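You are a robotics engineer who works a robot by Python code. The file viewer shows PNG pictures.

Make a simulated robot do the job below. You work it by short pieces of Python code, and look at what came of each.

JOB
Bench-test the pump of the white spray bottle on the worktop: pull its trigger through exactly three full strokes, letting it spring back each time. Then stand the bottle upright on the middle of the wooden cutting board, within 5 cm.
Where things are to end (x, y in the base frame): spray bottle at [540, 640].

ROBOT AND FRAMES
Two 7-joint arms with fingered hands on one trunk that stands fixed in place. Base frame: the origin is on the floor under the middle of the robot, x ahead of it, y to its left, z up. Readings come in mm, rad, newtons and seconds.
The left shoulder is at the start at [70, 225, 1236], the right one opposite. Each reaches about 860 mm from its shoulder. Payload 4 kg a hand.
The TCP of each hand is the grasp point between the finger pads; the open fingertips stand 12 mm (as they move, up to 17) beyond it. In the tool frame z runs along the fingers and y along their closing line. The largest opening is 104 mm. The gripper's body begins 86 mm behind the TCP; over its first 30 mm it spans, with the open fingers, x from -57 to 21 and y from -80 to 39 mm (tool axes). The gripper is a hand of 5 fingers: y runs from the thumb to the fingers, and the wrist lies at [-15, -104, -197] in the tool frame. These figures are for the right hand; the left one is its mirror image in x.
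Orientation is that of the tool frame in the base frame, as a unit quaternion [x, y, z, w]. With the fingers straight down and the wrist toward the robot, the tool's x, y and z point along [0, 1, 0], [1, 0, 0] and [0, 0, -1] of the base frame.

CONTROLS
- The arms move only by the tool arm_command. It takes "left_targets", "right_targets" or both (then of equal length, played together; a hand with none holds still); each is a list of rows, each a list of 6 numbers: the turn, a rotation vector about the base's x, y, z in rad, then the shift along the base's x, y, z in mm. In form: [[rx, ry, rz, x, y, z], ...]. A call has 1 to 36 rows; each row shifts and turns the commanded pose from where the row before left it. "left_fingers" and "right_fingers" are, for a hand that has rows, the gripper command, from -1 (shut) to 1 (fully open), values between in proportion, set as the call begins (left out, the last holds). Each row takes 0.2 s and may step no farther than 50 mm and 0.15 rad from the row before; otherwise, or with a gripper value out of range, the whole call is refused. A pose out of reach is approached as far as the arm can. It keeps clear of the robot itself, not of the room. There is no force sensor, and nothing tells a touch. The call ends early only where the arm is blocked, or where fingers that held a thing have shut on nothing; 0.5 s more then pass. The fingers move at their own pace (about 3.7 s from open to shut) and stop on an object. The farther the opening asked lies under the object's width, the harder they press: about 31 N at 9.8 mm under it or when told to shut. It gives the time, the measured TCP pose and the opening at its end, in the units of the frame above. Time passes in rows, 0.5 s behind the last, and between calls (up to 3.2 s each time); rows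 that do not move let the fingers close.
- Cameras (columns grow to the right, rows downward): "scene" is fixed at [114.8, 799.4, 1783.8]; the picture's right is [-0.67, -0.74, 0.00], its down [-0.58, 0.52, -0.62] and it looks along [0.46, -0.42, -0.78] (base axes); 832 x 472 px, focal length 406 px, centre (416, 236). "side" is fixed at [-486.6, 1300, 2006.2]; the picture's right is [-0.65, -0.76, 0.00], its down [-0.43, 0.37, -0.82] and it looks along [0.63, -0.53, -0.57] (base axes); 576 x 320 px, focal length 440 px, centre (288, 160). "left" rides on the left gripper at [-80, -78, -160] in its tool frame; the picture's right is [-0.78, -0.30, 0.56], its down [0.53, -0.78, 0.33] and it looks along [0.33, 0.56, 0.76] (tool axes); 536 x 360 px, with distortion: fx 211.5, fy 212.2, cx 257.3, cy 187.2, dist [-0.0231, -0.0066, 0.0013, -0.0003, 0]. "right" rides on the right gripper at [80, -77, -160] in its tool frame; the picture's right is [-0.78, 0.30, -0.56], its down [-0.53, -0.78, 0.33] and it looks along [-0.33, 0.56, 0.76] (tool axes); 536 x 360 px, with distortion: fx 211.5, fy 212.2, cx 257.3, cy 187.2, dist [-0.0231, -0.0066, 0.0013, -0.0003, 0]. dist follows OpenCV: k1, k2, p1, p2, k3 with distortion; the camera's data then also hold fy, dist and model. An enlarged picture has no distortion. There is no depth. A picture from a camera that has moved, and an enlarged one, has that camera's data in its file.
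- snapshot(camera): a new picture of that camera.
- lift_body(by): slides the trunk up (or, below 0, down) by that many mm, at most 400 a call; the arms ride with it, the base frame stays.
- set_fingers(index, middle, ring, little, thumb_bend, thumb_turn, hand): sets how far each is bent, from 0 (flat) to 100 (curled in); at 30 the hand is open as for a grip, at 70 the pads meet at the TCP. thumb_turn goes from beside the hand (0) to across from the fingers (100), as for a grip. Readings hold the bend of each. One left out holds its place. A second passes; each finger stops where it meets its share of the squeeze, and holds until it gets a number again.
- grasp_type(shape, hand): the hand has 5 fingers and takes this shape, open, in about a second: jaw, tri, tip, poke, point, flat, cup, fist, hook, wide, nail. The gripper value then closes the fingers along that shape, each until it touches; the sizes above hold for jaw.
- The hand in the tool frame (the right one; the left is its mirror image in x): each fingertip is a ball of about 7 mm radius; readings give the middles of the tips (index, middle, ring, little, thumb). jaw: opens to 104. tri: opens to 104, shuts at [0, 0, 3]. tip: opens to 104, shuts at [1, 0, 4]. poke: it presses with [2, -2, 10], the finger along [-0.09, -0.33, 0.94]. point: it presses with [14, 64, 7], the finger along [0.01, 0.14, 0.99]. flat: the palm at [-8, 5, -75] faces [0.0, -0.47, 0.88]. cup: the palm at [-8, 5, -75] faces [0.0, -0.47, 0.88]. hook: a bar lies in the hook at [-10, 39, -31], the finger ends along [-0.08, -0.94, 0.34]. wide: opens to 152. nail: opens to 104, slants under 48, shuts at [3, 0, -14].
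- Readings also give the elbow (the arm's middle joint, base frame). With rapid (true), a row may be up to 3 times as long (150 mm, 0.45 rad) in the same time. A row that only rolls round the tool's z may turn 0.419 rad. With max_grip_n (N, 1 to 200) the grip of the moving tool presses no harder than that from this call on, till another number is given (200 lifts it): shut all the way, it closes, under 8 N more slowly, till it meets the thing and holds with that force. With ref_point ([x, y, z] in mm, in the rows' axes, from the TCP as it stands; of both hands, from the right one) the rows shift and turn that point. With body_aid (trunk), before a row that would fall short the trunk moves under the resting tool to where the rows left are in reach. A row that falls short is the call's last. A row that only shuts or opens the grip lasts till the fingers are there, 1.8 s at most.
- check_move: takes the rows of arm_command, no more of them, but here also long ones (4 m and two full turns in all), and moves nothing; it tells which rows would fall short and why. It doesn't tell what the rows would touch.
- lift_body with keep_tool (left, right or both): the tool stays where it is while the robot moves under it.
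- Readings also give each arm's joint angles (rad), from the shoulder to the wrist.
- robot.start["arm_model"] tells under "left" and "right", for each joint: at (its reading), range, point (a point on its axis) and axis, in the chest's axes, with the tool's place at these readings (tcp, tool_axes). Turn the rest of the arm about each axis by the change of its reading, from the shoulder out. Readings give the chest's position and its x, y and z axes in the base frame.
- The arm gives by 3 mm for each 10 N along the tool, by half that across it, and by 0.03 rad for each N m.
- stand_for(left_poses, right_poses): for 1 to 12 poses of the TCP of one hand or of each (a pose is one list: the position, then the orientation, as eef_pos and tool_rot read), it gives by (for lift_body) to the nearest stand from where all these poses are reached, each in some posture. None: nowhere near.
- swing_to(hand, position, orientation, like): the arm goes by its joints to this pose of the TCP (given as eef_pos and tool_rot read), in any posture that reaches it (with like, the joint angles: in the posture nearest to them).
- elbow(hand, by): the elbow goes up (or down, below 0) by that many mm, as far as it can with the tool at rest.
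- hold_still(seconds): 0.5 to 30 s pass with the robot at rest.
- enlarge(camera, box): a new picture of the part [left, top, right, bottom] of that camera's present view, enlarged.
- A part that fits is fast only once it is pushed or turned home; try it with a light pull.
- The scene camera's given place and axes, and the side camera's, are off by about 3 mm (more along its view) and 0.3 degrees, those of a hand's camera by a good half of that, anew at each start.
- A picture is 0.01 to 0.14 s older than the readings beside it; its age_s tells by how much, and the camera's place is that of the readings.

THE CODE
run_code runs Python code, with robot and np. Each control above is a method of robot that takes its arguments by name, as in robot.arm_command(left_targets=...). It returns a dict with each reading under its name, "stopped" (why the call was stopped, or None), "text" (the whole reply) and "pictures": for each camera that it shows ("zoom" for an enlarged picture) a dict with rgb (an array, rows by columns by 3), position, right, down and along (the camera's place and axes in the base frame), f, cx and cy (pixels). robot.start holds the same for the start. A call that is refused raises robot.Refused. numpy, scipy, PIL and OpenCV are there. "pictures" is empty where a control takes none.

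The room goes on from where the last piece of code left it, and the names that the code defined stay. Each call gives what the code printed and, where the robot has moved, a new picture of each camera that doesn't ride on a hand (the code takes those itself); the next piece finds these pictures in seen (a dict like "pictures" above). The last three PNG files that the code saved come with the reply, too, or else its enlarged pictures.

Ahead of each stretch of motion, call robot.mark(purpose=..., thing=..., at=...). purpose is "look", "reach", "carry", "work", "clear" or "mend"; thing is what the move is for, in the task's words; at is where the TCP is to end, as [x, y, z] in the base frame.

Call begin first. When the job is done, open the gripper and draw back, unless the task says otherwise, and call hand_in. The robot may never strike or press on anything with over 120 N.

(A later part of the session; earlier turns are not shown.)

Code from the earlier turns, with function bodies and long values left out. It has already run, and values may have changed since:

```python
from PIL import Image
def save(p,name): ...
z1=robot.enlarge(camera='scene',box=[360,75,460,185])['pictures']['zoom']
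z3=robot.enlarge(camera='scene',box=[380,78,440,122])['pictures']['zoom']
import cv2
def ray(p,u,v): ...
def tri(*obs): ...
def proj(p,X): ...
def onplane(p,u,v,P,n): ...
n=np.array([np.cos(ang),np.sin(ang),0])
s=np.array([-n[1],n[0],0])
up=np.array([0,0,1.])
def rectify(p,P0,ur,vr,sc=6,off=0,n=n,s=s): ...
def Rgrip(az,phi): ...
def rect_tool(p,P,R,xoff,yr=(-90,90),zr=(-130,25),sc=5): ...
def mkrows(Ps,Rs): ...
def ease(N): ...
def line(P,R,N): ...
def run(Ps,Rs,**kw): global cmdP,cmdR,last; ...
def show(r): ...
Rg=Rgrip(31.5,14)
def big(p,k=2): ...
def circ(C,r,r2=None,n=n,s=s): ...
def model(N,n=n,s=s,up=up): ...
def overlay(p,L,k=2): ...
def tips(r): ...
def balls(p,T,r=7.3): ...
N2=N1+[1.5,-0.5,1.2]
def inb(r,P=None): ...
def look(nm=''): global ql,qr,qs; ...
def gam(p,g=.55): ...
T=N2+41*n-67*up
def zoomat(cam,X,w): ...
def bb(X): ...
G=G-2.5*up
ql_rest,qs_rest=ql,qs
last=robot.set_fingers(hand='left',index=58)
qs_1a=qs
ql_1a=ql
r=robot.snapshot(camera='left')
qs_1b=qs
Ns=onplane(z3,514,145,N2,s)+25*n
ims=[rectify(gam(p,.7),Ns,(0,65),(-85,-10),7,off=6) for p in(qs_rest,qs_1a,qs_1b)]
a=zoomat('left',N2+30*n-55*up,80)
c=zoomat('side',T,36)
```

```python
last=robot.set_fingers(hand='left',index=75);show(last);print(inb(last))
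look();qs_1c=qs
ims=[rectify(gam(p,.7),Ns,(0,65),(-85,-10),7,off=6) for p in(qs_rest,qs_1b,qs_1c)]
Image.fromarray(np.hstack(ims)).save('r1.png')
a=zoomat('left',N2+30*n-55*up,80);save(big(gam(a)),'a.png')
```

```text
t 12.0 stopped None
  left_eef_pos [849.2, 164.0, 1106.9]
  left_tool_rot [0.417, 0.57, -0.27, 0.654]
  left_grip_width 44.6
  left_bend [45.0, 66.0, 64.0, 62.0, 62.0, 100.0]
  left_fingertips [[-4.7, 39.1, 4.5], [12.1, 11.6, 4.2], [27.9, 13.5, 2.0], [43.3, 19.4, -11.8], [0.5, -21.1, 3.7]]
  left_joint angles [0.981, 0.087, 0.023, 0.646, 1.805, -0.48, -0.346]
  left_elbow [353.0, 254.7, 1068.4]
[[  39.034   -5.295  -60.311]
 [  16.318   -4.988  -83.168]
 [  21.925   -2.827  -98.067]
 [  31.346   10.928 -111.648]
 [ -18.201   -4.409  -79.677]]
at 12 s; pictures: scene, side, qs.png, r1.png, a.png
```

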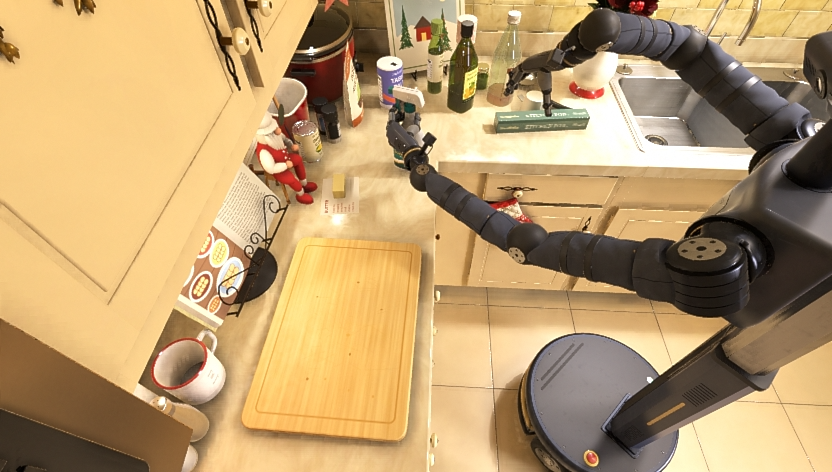

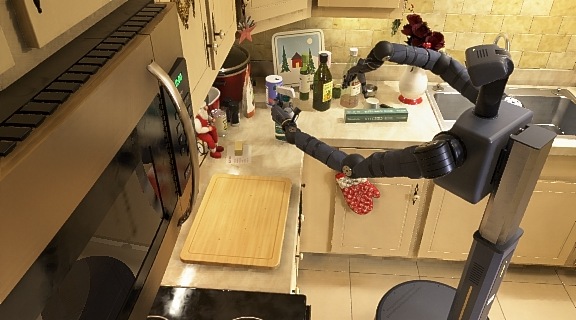

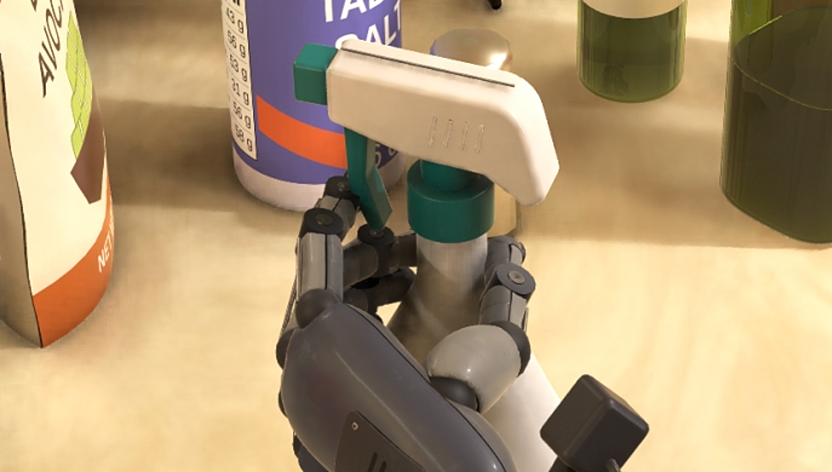

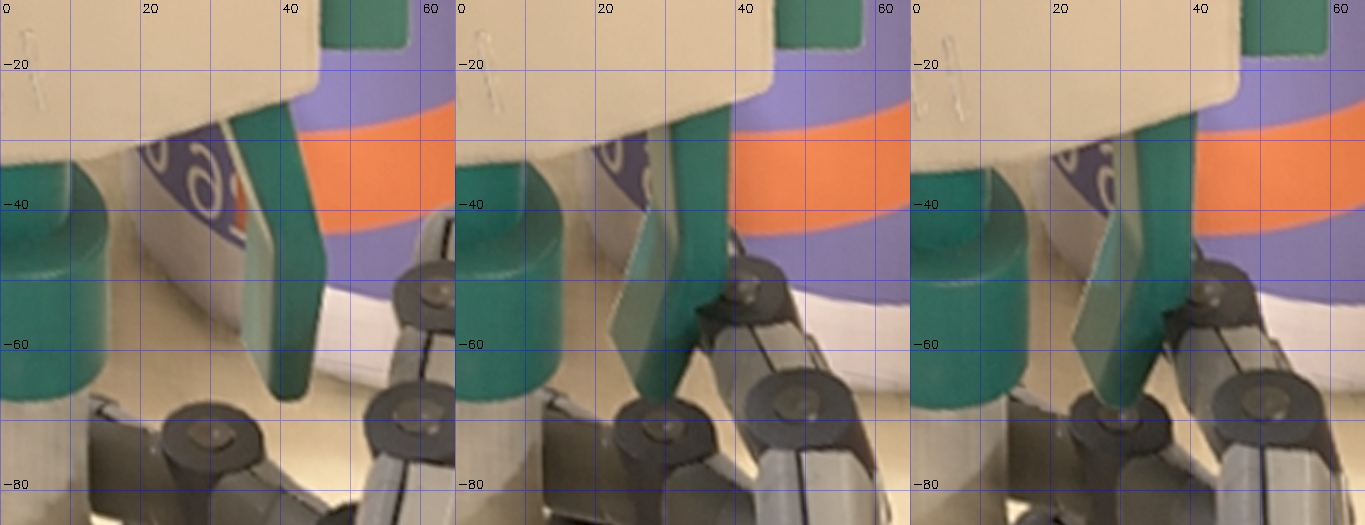

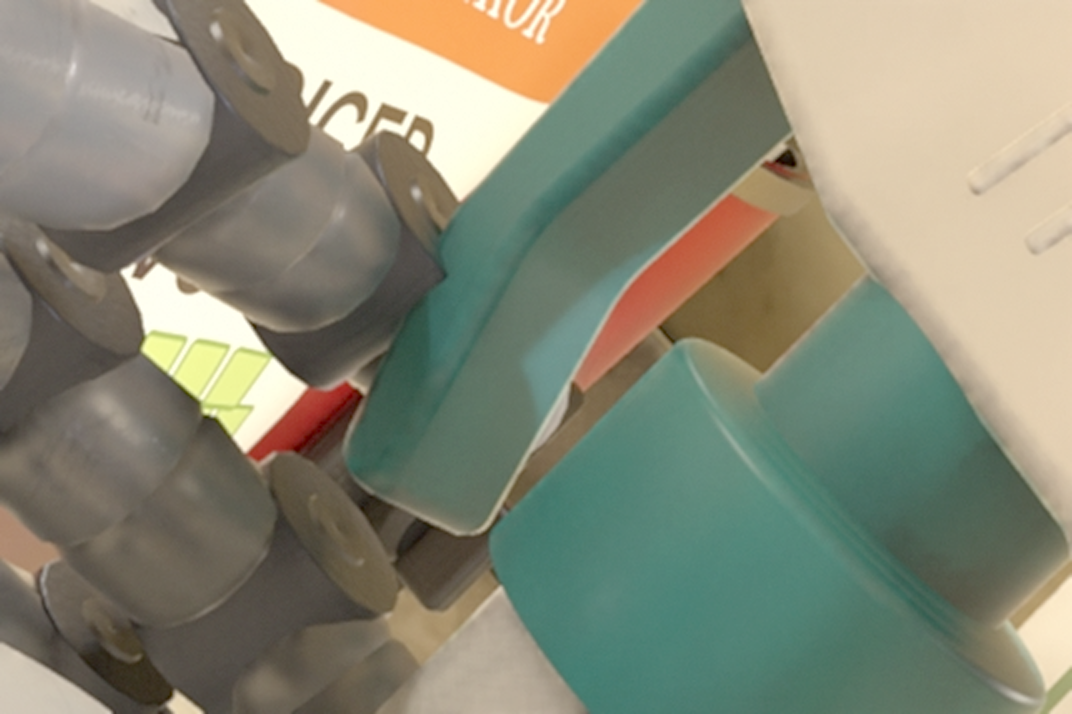

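```python
ql_1c=ql
def green(im):
    im=im.astype(np.float32);return np.clip(((im[...,1]-im[...,0])/(im[...,1]+im[...,0]+8)-0.02)*5,0,1)
def rect0(p,P0,ur,vr,sc,off):
    us=np.arange(ur[0],ur[1],1/sc);vs=np.arange(vr[1],vr[0],-1/sc);U,V=np.meshgrid(us,vs)
    X=P0+U[...,None]*n+V[...,None]*up+off*s
    uv=proj(p,X.reshape(-1,3)).reshape(U.shape+(2,)).astype(np.float32)
    return cv2.remap(np.asarray(p['rgb']).astype(np.uint8),uv[...,0],uv[...,1],cv2.INTER_CUBIC)
UR,VR,SC=(-50,65),(-80,10),8
def px(u,v):return((u-UR[0])*SC,(VR[1]-v)*SC)
def pmask(pts,shape):
    m=np.zeros(shape,np.uint8);cv2.fillPoly(m,[np.array([px(*q) for q in pts]).astype(np.int32)],1);return m
from scipy.optimize import minimize
ref=rect0(qs_rest,Ns,UR,VR,SC,6)
def feat(im):return cv2.GaussianBlur(green(im),(0,0),2)
mh=pmask([(-22,-31),(18,-29),(18,-68),(-18,-68)],ref.shape[:2])|pmask([(42,9),(62,9),(62,-20),(42,-20)],ref.shape[:2])
mt=pmask([(28,-30),(46,-28),(50,-48),(47,-70),(34,-70),(31,-58),(32,-42)],ref.shape[:2])
def fit(F0,F1,m,c,x0):
    yy,xx=np.nonzero(m);yy=yy[::3];xx=xx[::3];c=np.array(px(*c));v0=F0[yy,xx]
    from scipy.ndimage import map_coordinates as mc
    def f(x):
        a=np.radians(x[2]);X=c[0]+np.cos(a)*(xx-c[0])-np.sin(a)*(yy-c[1])+x[0]*SC;Y=c[1]+np.sin(a)*(xx-c[0])+np.cos(a)*(yy-c[1])-x[1]*SC
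        return 1-np.corrcoef(v0,mc(F1,[Y,X],order=1))[0,1]
    rs=[minimize(f,x,method='Nelder-Mead',options=dict(initial_simplex=np.array(x)+np.vstack([np.zeros(3),np.eye(3)]),xatol=.01,fatol=1e-6)) for x in x0]
    r=min(rs,key=lambda r:r.fun);return r.x,r.fun
def trig(p):
    F0,F1=feat(ref),feat(rect0(p,Ns,UR,VR,SC,6))
    h,e1=fit(F0,F1,mh,(41,-67),[[0,0,0]]);t,e2=fit(F0,F1,mt,(41,-67),[h+[-k,0,k*1.1] for k in(0,4,8,12,16,20)])
    print('head',h,'| trigger tip travel %.2f mm, dv %.2f, angle %.2f deg'%(h[0]-t[0],t[1]-h[1],t[2]-h[2]),'res %.3f %.3f'%(e1,e2));return h[0]-t[0]
for p in(z3,qs_1a,qs_1b,qs_1c):trig(p)
```

```text
head [-0.153  0.024 -0.039] | trigger tip travel 0.05 mm, dv -0.59, angle 0.43 deg res 0.010 0.020
head [ 0.202  0.07  -0.274] | trigger tip travel 13.26 mm, dv -0.47, angle 15.56 deg res 0.006 0.055
head [ 0.204  0.073 -0.276] | trigger tip travel 13.25 mm, dv -0.42, angle 15.52 deg res 0.006 0.056
head [ 1.798 -0.932 -0.297] | trigger tip travel 13.85 mm, dv -0.39, angle 16.30 deg res 0.009 0.067
at 12 s; pictures: none, as the robot has not moved
```

```python
run(*line(G,Rg,2),max_grip_n=23)
look();qs_1d=qs;ql_1d=ql;trig(qs)
ims=[rectify(gam(p,.7),Ns,(-40,65),(-95,-10),6,off=6) for p in(qs_1c,qs_1d)]
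Image.fromarray(np.hstack(ims)).save('r1.png')
a=zoomat('left',N2+30*n-55*up,80);save(big(gam(a)),'a.png')
```

```text
t 12.7 stopped None
  left_eef_pos [849.5, 164.8, 1107.4]
  left_tool_rot [0.415, 0.571, -0.27, 0.655]
  left_grip_width 49.9
  left_bend [45.0, 69.0, 68.0, 62.0, 60.0, 100.0]
  left_fingertips [[-4.5, 38.3, 4.9], [10.9, 9.6, 3.3], [26.6, 12.6, -0.4], [43.3, 19.4, -11.8], [0.3, -26.3, 3.9]]
  left_joint angles [0.984, 0.089, 0.024, 0.641, 1.806, -0.48, -0.347]
  left_elbow [350.9, 254.0, 1070.9]
head [-0.423 -1.137 -0.434] | trigger tip travel 8.47 mm, dv -1.05, angle 10.02 deg res 0.004 0.028
at 13 s; pictures: scene, side, qs.png, r1.png, a.png
```

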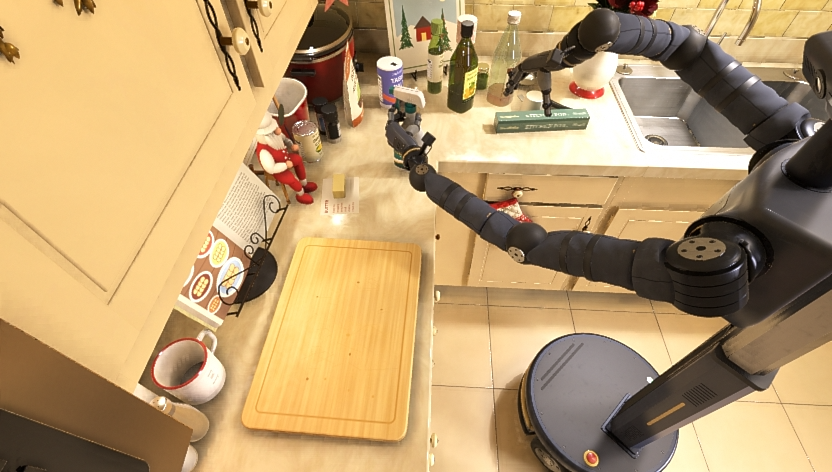

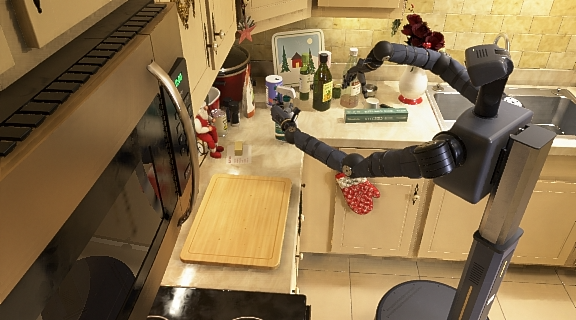

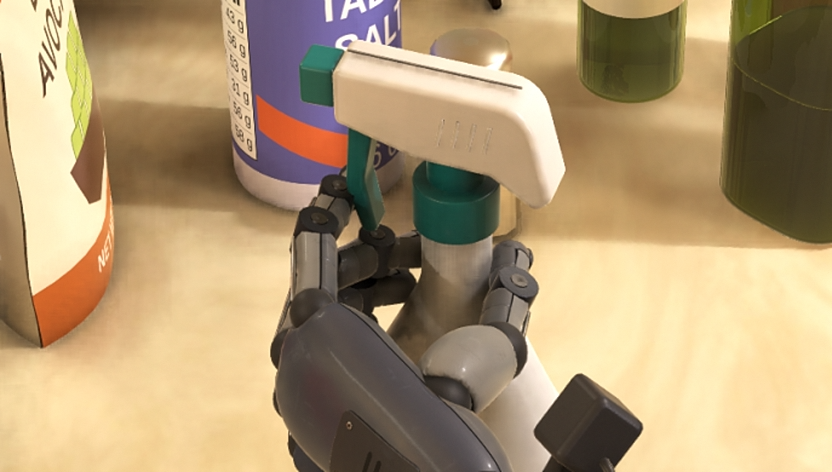

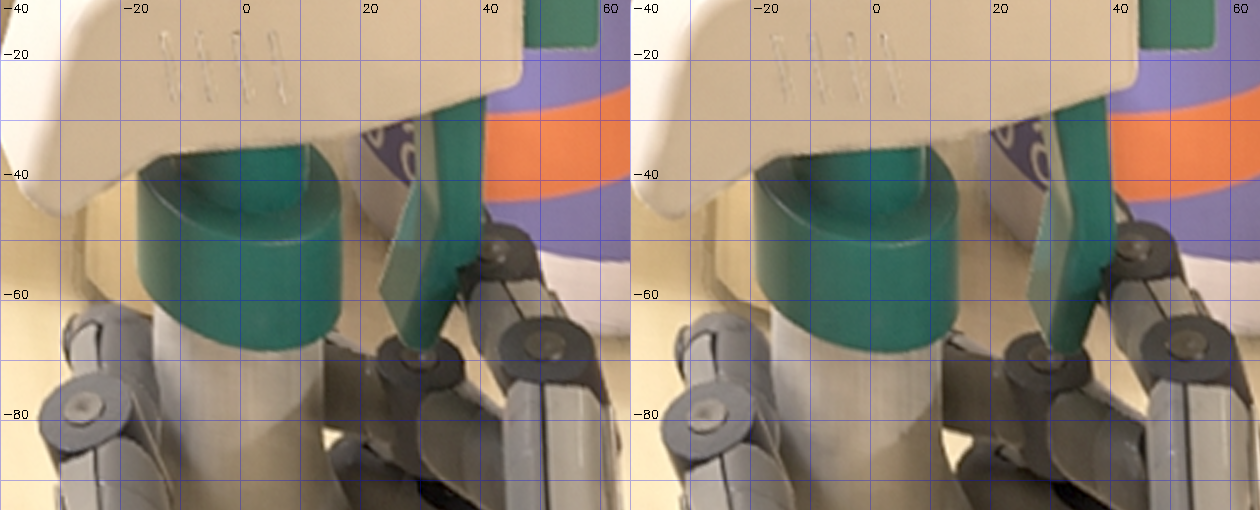

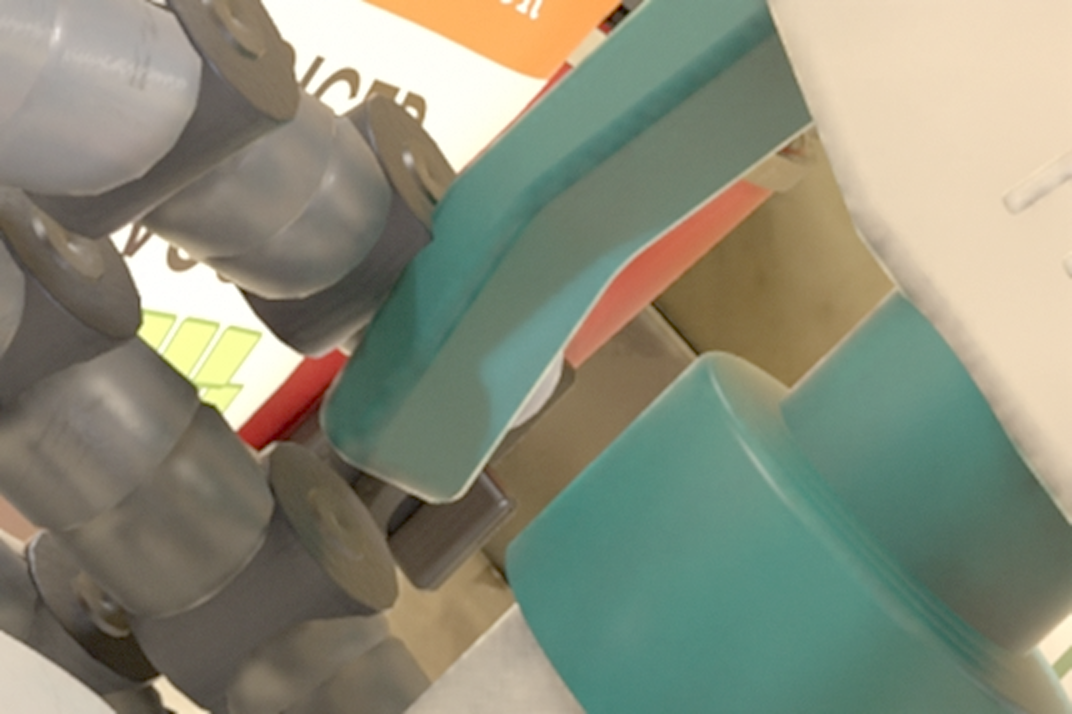

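```python
run(*line(G,Rg,1),max_grip_n=200)
look();trig(qs)
last=robot.set_fingers(hand='left',index=75,thumb_bend=72);show(last)
look();qs_1e=qs;ql_1e=ql;trig(qs)
ims=[rectify(gam(p,.7),Ns,(-40,65),(-95,-10),6,off=6) for p in(qs_1c,qs_1e)]
Image.fromarray(np.hstack(ims)).save('r1.png')
a=zoomat('left',N2+30*n-55*up,80);save(big(gam(a)),'a.png')
```

```text
t 13.4 stopped None
  left_eef_pos [849.4, 165.1, 1107.6]
  left_tool_rot [0.415, 0.571, -0.27, 0.655]
  left_grip_width 50.6
  left_bend [46.0, 70.0, 66.0, 62.0, 60.0, 100.0]
  left_fingertips [[-4.5, 38.3, 4.9], [10.9, 9.6, 3.3], [28.7, 10.3, 1.6], [43.3, 19.4, -11.8], [1.6, -28.0, 5.2]]
  left_joint angles [0.984, 0.089, 0.024, 0.641, 1.806, -0.48, -0.349]
  left_elbow [350.9, 254.0, 1070.9]
head [-1.717 -1.313 -0.51 ] | trigger tip travel 6.59 mm, dv -1.05, angle 7.75 deg res 0.007 0.022
t 14.9 stopped None
  left_eef_pos [849.9, 164.6, 1106.5]
  left_tool_rot [0.417, 0.572, -0.269, 0.654]
  left_grip_width 44.2
  left_bend [48.0, 67.0, 65.0, 62.0, 67.0, 100.0]
  left_fingertips [[-5.1, 34.1, 4.4], [11.3, 10.7, 3.1], [28.3, 13.4, 0.9], [43.3, 19.4, -11.8], [0.6, -23.5, 5.4]]
  left_joint angles [0.983, 0.089, 0.023, 0.641, 1.805, -0.482, -0.351]
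  left_elbow [351.7, 251.7, 1069.1]
head [ 1.333 -2.23   0.597] | trigger tip travel 13.64 mm, dv -0.56, angle 15.97 deg res 0.016 0.057
at 15 s; pictures: scene, side, qs.png, r1.png, a.png
```

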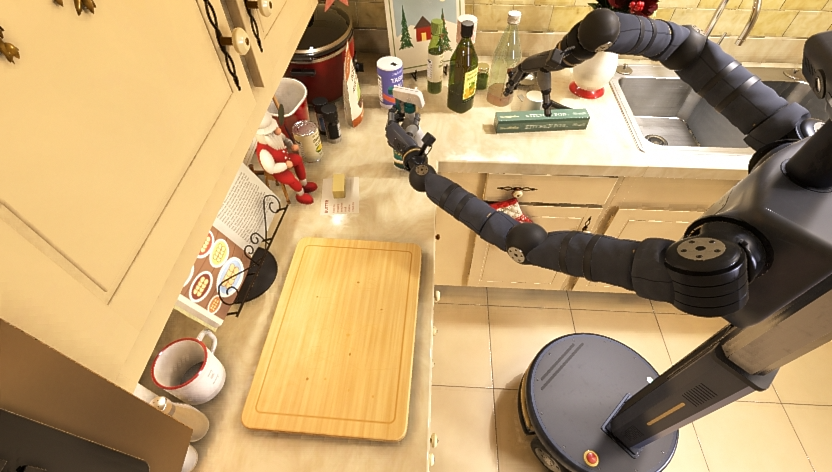

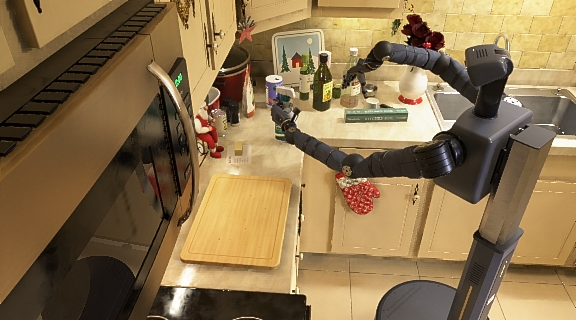

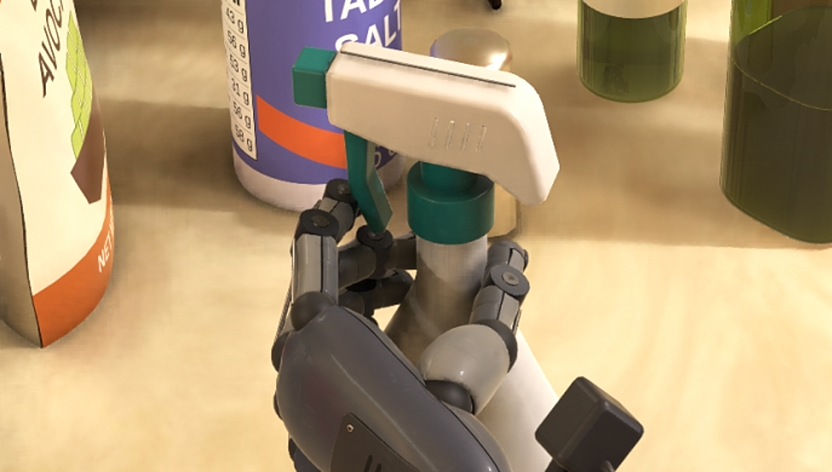

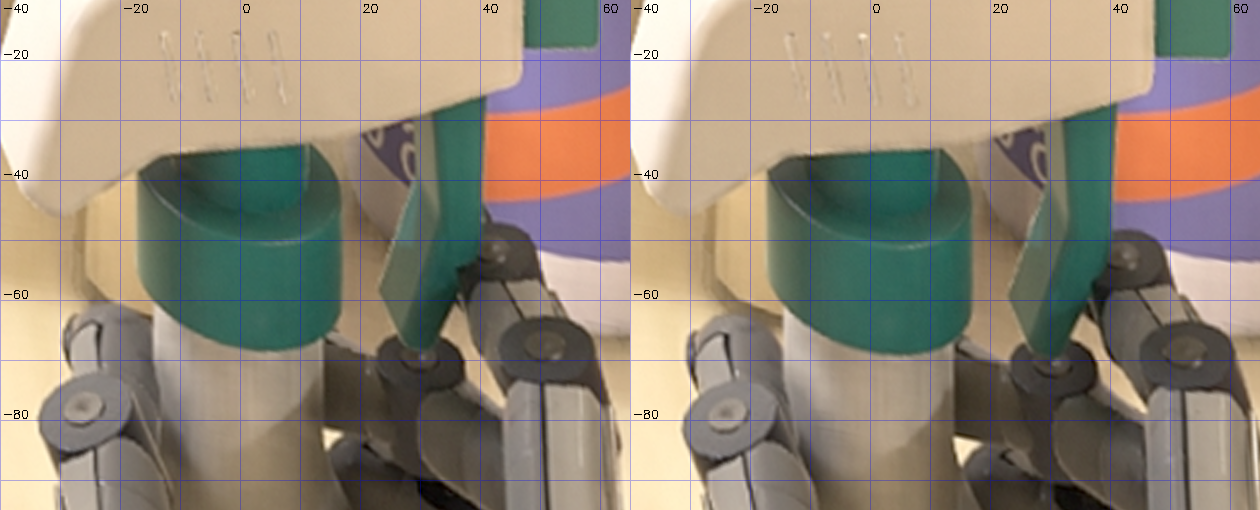

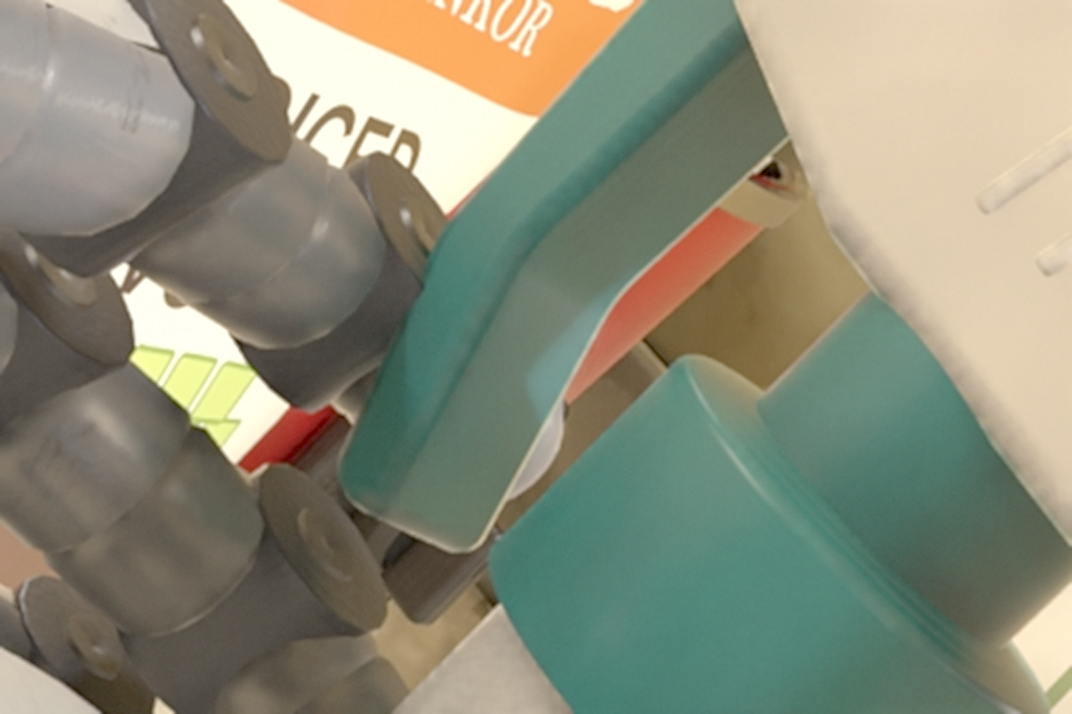

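```python
save(big(gam(qr,.7)),'qr.png');save(big(gam(ql,.7)),'ql.png')
zb=robot.enlarge(camera='scene',box=[360,75,460,185])['pictures']['zoom']
Image.fromarray(np.hstack([np.asarray(z1['rgb'])[:,280:560],np.asarray(zb['rgb'])[:,280:560]]).astype(np.uint8)).resize((1120,944)).save('a.png')
```

```text
at 15 s; pictures: qr.png, ql.png, a.png
```

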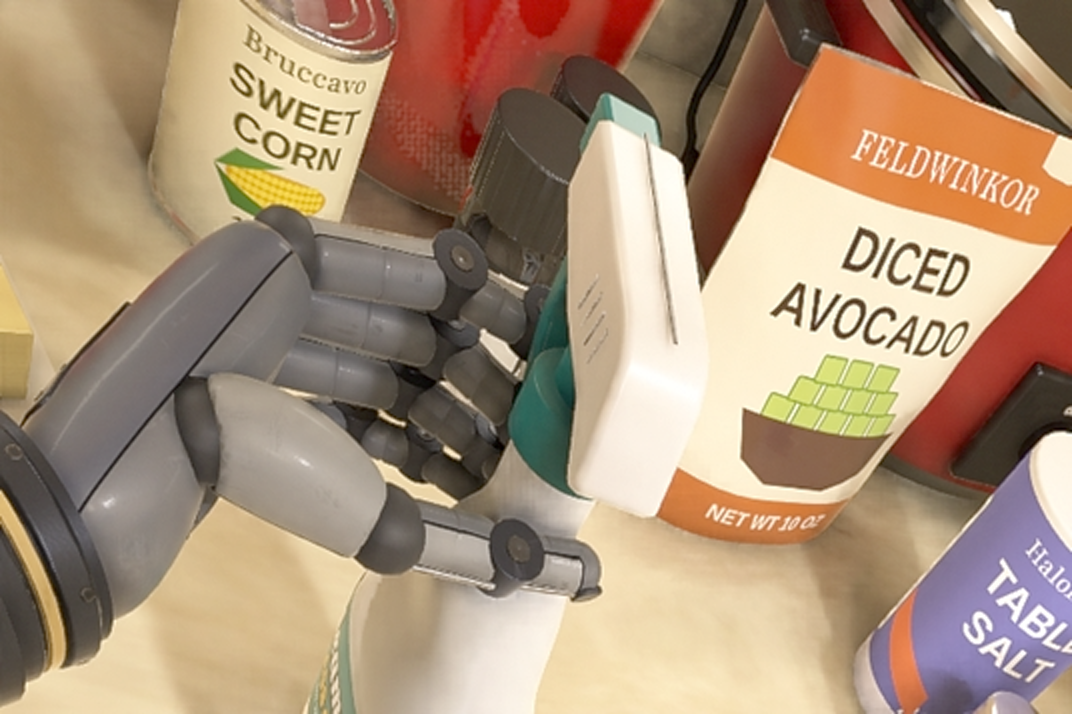

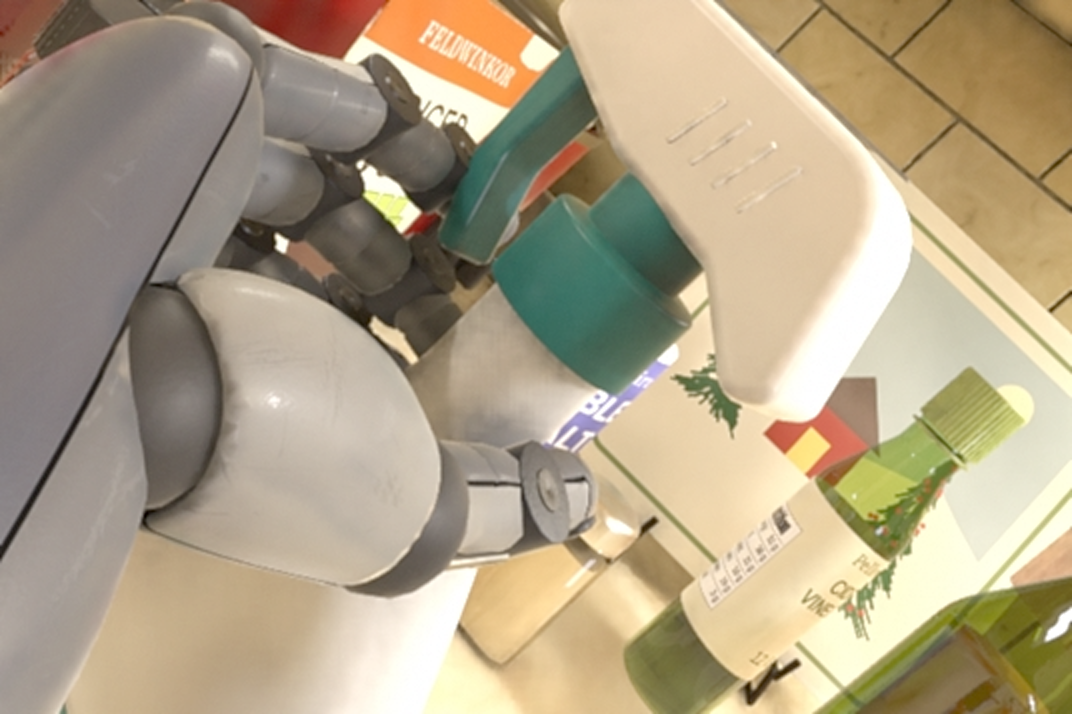

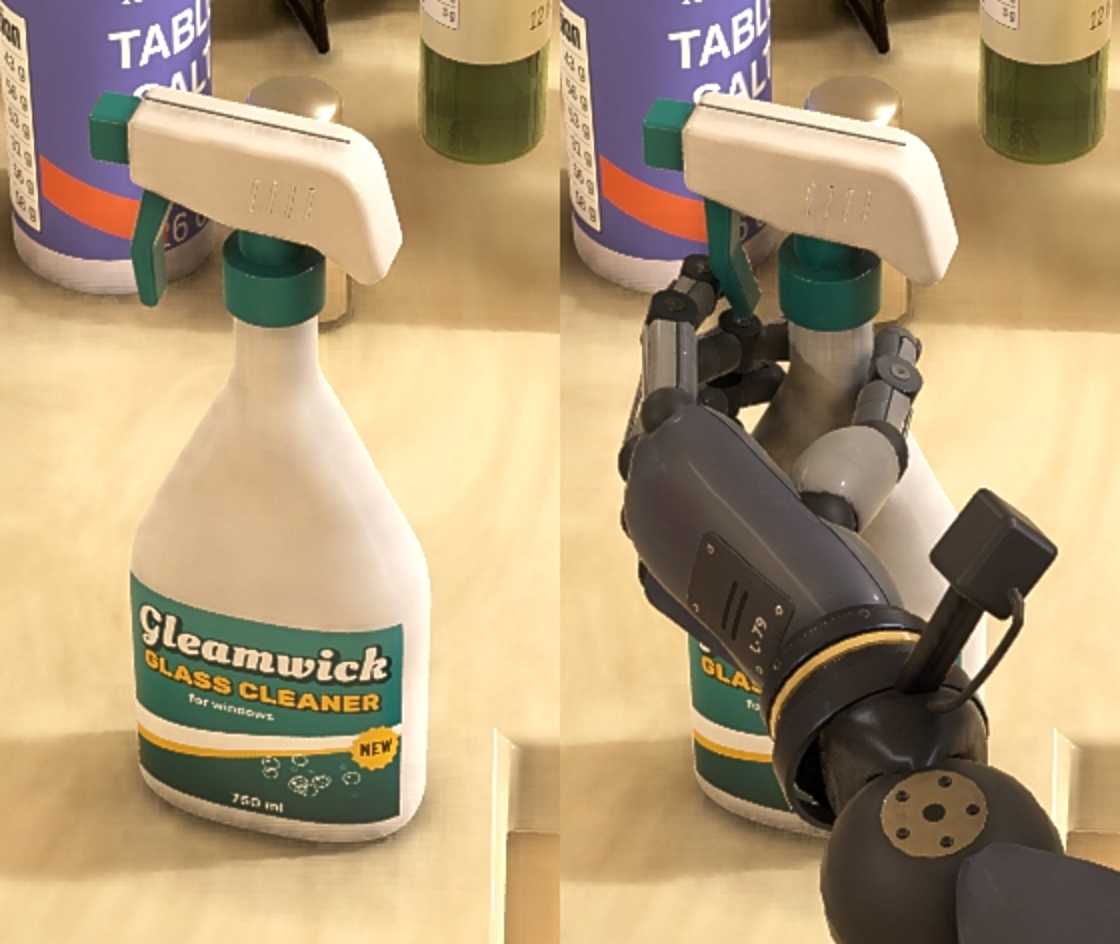

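```python
last=robot.set_fingers(hand='left',index=75,middle=63,ring=61);show(last)
look();qs_1f=qs;ql_1f=ql;trig(qs)
ims=[rectify(gam(p,.7),Ns,(-40,65),(-95,-10),6,off=6) for p in(qs_1e,qs_1f)]
Image.fromarray(np.hstack(ims)).save('r1.png')
a=zoomat('left',N2+30*n-55*up,80);save(big(gam(a)),'a.png');save(big(gam(qr,.7)),'qr.png')
```

```text
t 15.8 stopped None
  left_eef_pos [848.7, 163.1, 1105.3]
  left_tool_rot [0.417, 0.572, -0.27, 0.653]
  left_grip_width 40.8
  left_bend [48.0, 63.0, 61.0, 62.0, 66.0, 100.0]
  left_fingertips [[-5.1, 34.1, 4.4], [11.0, 16.8, 1.7], [28.7, 18.5, 0.6], [42.0, 19.5, -11.5], [1.0, -21.1, 5.0]]
  left_joint angles [0.979, 0.089, 0.021, 0.644, 1.803, -0.48, -0.344]
  left_elbow [355.2, 254.2, 1070.4]
head [ 2.206 -2.141  0.927] | trigger tip travel 16.20 mm, dv 0.04, angle 18.89 deg res 0.017 0.068
at 16 s; pictures: scene, side, r1.png, a.png, qr.png
```

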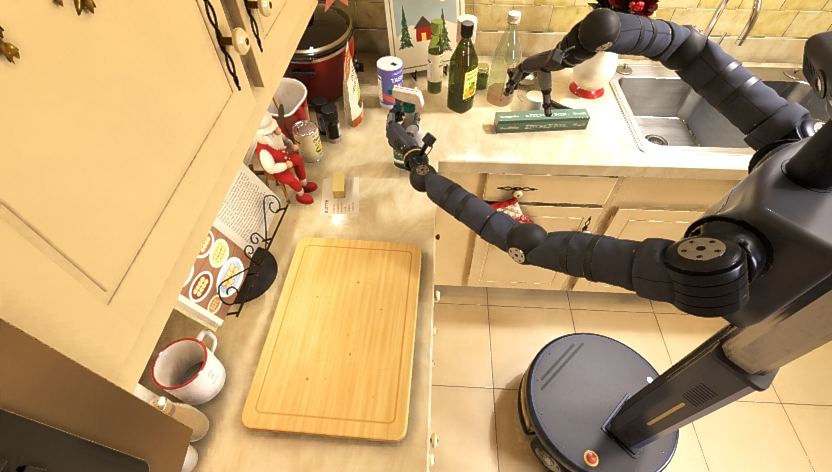

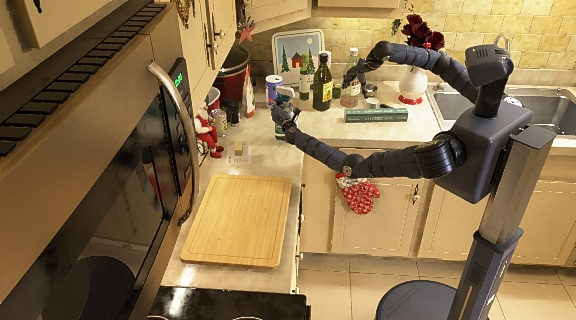

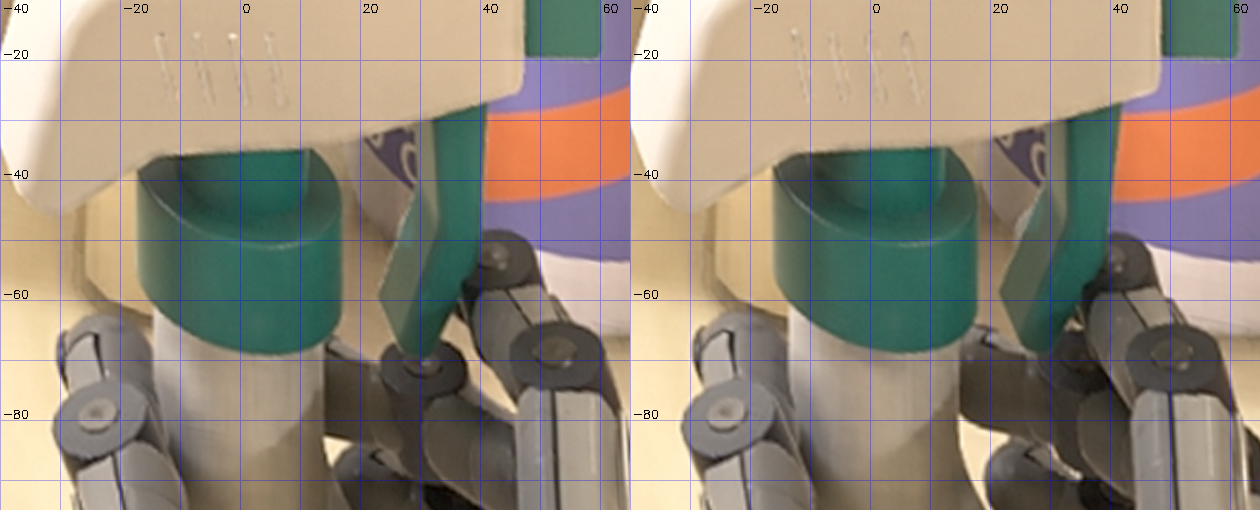

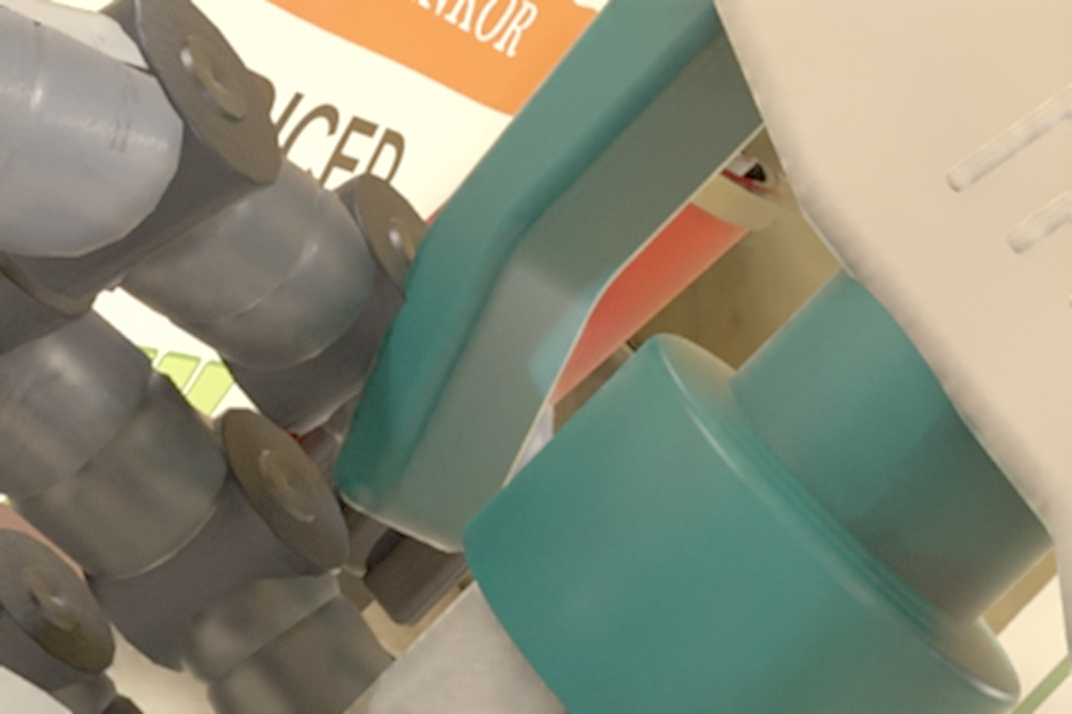

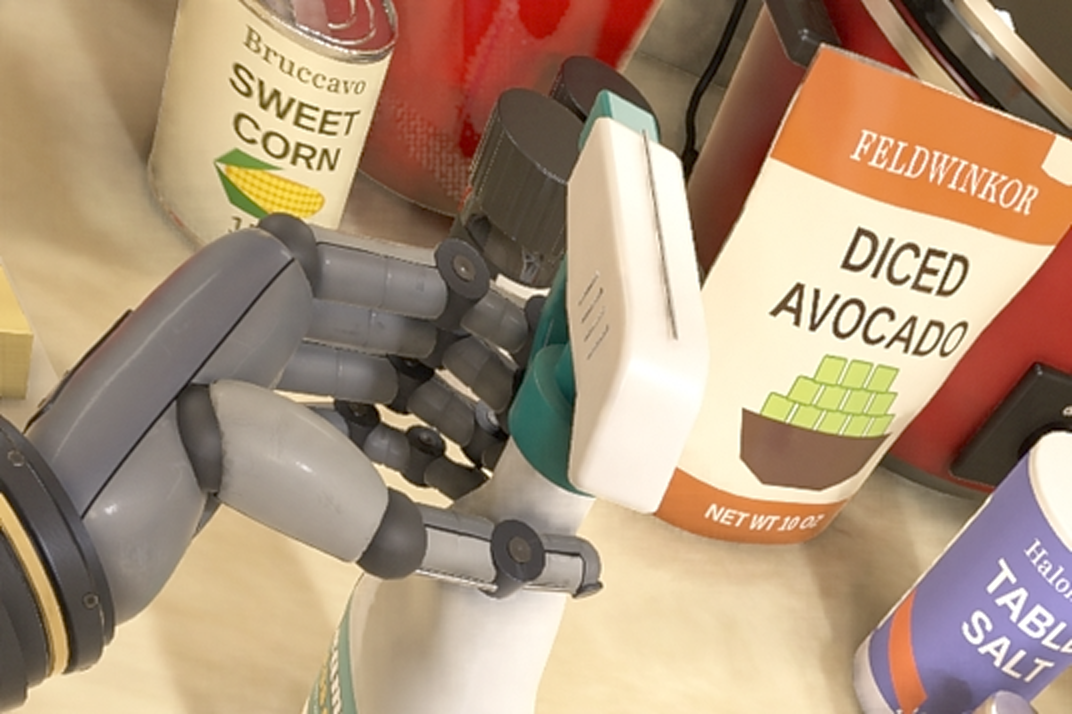

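```python
last=robot.set_fingers(hand='left',index=75,thumb_bend=76);show(last)
look();qs_1g=qs;ql_1g=ql;trig(qs)
def cmp(*ps):
    Image.fromarray(np.hstack([rectify(gam(p,.7),Ns,(-40,65),(-95,-10),6,off=6) for p in ps])).save('r1.png')
    a=zoomat('left',N2+30*n-55*up,80);save(big(gam(a)),'a.png');save(big(gam(qr,.7)),'qr.png')
cmp(qs_1f,qs)
```

```text
t 16.7 stopped None
  left_eef_pos [848.3, 164.8, 1105.5]
  left_tool_rot [0.418, 0.571, -0.27, 0.653]
  left_grip_width 39.8
  left_bend [47.0, 63.0, 61.0, 61.0, 66.0, 100.0]
  left_fingertips [[-6.1, 35.9, 4.8], [11.0, 16.1, 4.3], [27.2, 16.4, 2.0], [43.1, 20.2, -12.1], [-0.1, -18.1, 4.7]]
  left_joint angles [0.979, 0.089, 0.023, 0.644, 1.805, -0.48, -0.351]
  left_elbow [355.2, 254.2, 1070.4]
head [ 5.286 -2.442  0.861] | trigger tip travel 16.63 mm, dv 0.45, angle 19.54 deg res 0.015 0.062
at 17 s; pictures: scene, side, r1.png, a.png, qr.png
```

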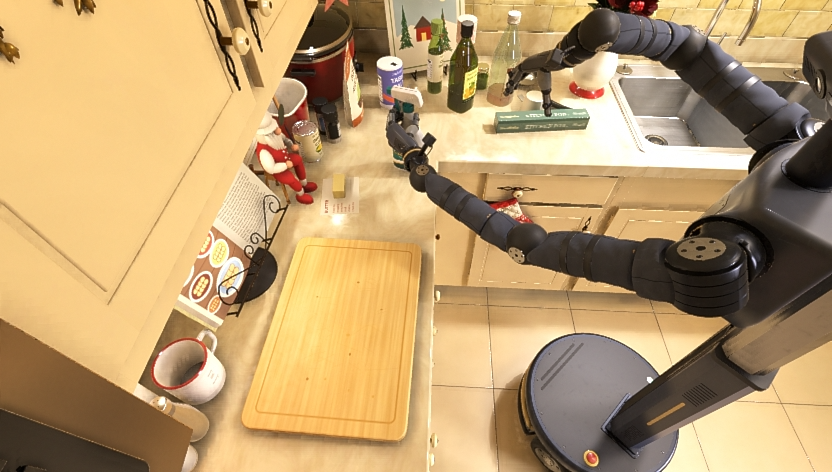

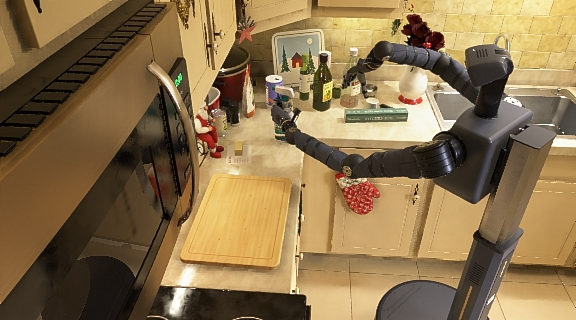

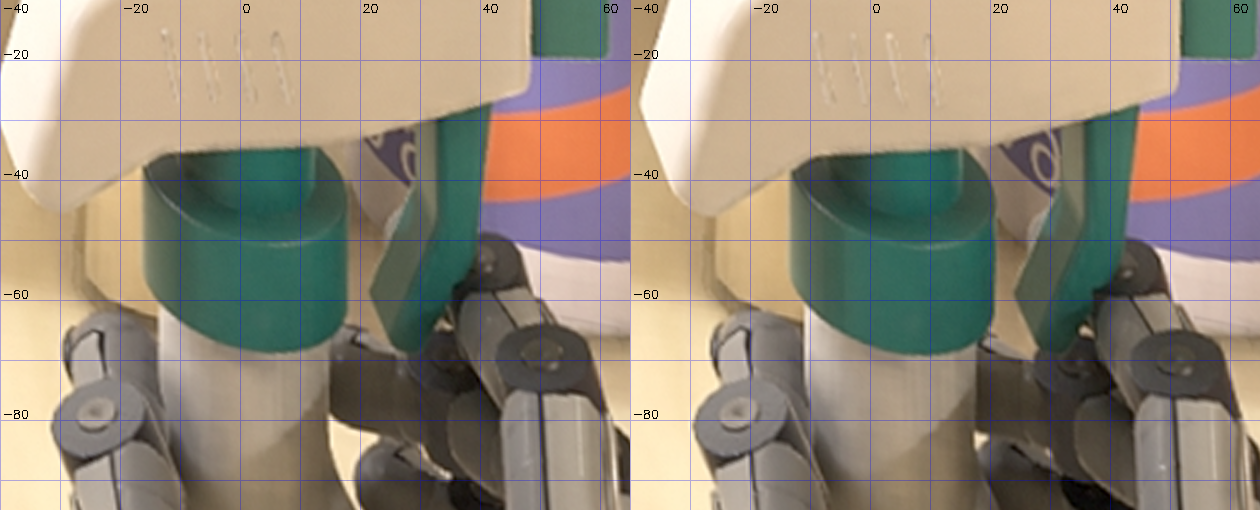

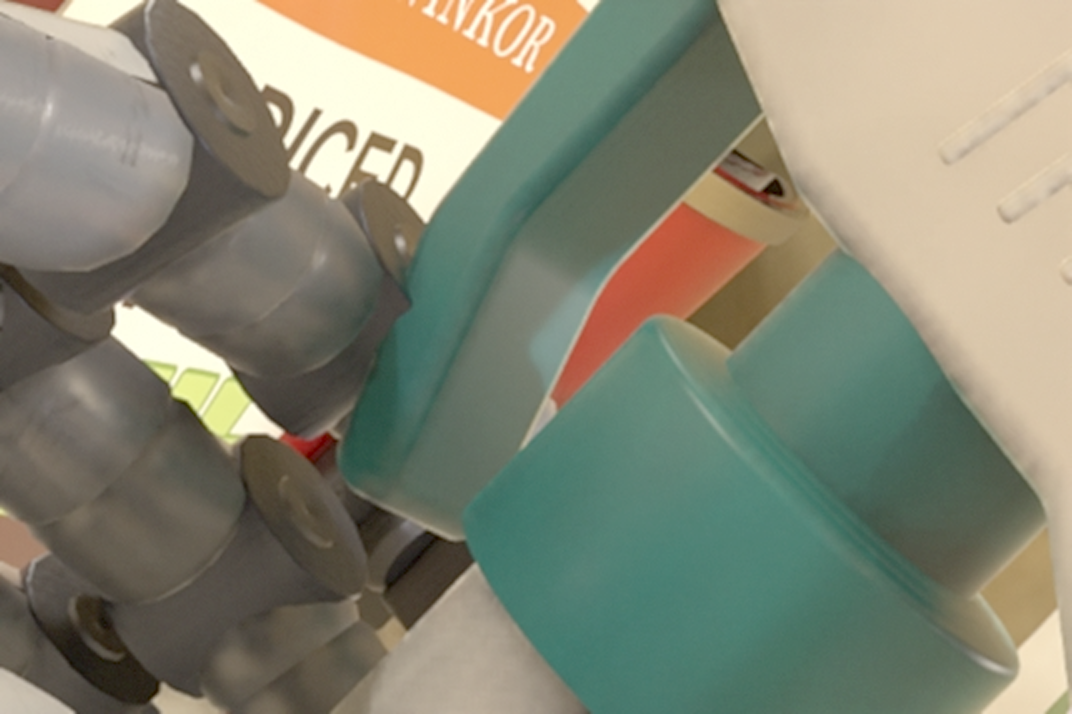

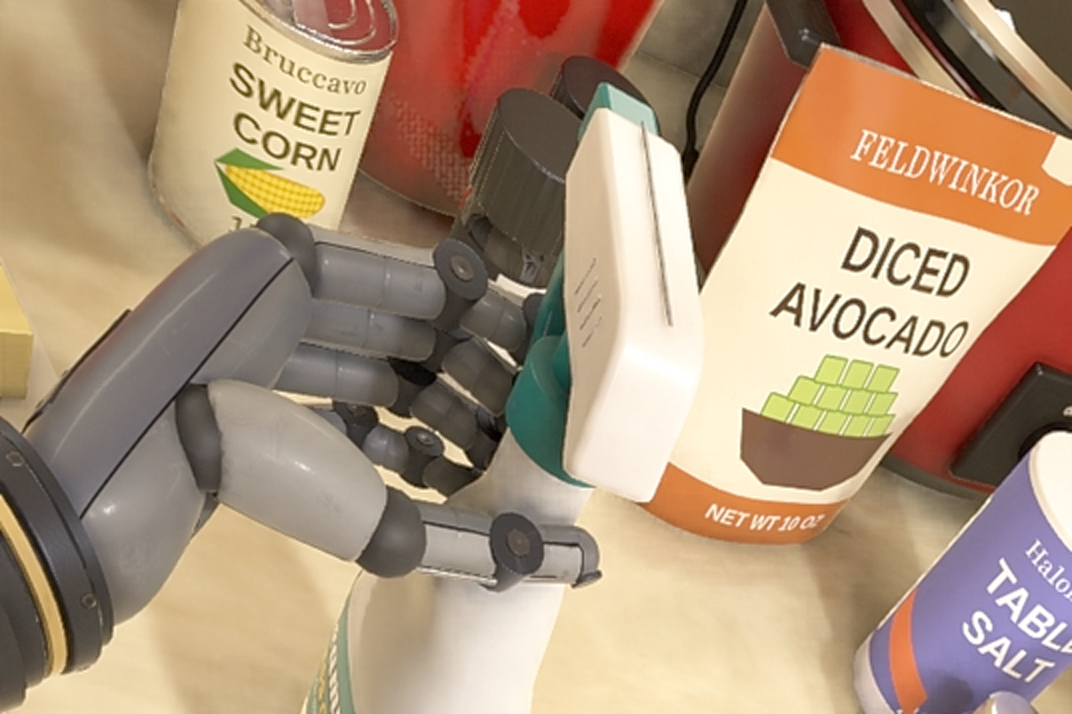

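```python
seq=[('rest',ql_rest),('A',ql_1a),('B',ql_1c),('C',ql_1d),('E',ql_1e),('F',ql_1f),('G',ql_1g)]
def gray(p):
    g=cv2.cvtColor(big(gam(p,.6),4)['rgb'],cv2.COLOR_RGB2GRAY).astype(np.float32);return cv2.GaussianBlur(g,(0,0),2)
g0=gray(ql_1e)
pts={'idxPIP':(392,90,26),'idxDIP':(452,140,16),'midDIP':(425,272,20),'thumbIP':(548,492,36),'thumbMCP':(400,570,36),'collar':(660,350,40),'ribs':(735,155,55),'palm':(220,50,40)}
def track(p):
    g=gray(p);out=[]
    for k,(x,y,r) in pts.items():
        x*=2;y*=2;r*=2;Tm=g0[y-r:y+r,x-r:x+r];m=70
        y0=max(0,y-r-m);x0=max(0,x-r-m)
        R_=cv2.matchTemplate(g[y0:y+r+m,x0:x+r+m],Tm,cv2.TM_CCOEFF_NORMED);_,v,_,l=cv2.minMaxLoc(R_)
        out.append('%s(%5.1f,%5.1f|%.2f)'%(k,(l[0]+x0+r-x)/2,(l[1]+y0+r-y)/2,v))
    return ' '.join(out)
for nm,p in seq:print(nm.ljust(4),track(p))
Image.fromarray(np.vstack([np.hstack([big(gam(p,.6))['rgb'][0:400,230:630] for nm,p in seq[i:i+3]]) for i in(1,4)])).save('a.png')
```

```text
rest idxPIP(-17.0,-31.5|0.84) idxDIP( 35.0, -7.5|0.52) midDIP( -3.0,  4.0|0.68) thumbIP( 19.0,-13.5|0.78) thumbMCP(  9.5, 12.0|0.96) collar(  3.0,  2.0|0.97) ribs(  5.0, -3.5|0.58) palm(  0.0, -1.0|0.92)
A    idxPIP(  4.5,  5.0|0.99) idxDIP(  3.0, -3.5|0.94) midDIP( -4.5,  4.0|0.80) thumbIP(  9.0, -9.0|0.76) thumbMCP(  2.0, 23.5|0.94) collar(  1.0,  2.5|0.97) ribs( 25.5, 23.0|0.55) palm(  0.0,  0.0|1.00)
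B    idxPIP( -3.5,  2.0|0.99) idxDIP( -5.5, -2.0|0.98) midDIP( -5.5,  0.5|0.84) thumbIP(  1.0,  7.0|0.69) thumbMCP( -3.5, 27.5|0.94) collar( -9.5, -2.0|0.97) ribs( -1.5,-12.0|0.56) palm(  0.0,  0.0|1.00)
C    idxPIP( -1.0,  3.0|0.99) idxDIP( -2.5, -1.5|0.96) midDIP( -0.5,  8.5|0.92) thumbIP(  2.0, 17.5|0.82) thumbMCP( -4.5, 35.0|0.91) collar(  5.0, 11.5|0.88) ribs( 12.0, 12.0|0.63) palm(  0.0,  0.0|1.00)
E    idxPIP(  0.0,  0.0|1.00) idxDIP(  0.0,  0.0|1.00) midDIP(  0.0,  0.0|1.00) thumbIP(  0.0,  0.0|1.00) thumbMCP(  0.0,  0.0|1.00) collar(  0.0,  0.0|1.00) ribs(  0.0,  0.0|1.00) palm(  0.0,  0.0|1.00)
F    idxPIP(  0.5,  1.5|0.96) idxDIP(  1.5,  4.0|0.96) midDIP( -9.0,-26.0|0.82) thumbIP( -4.0,-12.5|0.89) thumbMCP(  0.0, -3.0|1.00) collar( -9.5, -8.0|0.93) ribs( 16.5, 10.0|0.56) palm(  0.0,  0.0|1.00)
G    idxPIP( -1.0,  3.0|0.96) idxDIP( -2.0,  1.0|0.99) midDIP( -6.5,-21.5|0.90) thumbIP( -5.0,-27.5|0.80) thumbMCP(  1.5, -7.0|0.99) collar(-20.5,-15.5|0.90) ribs(-15.0,-29.0|0.57) palm(  0.0,  0.0|1.00)
at 17 s; pictures: a.png
```

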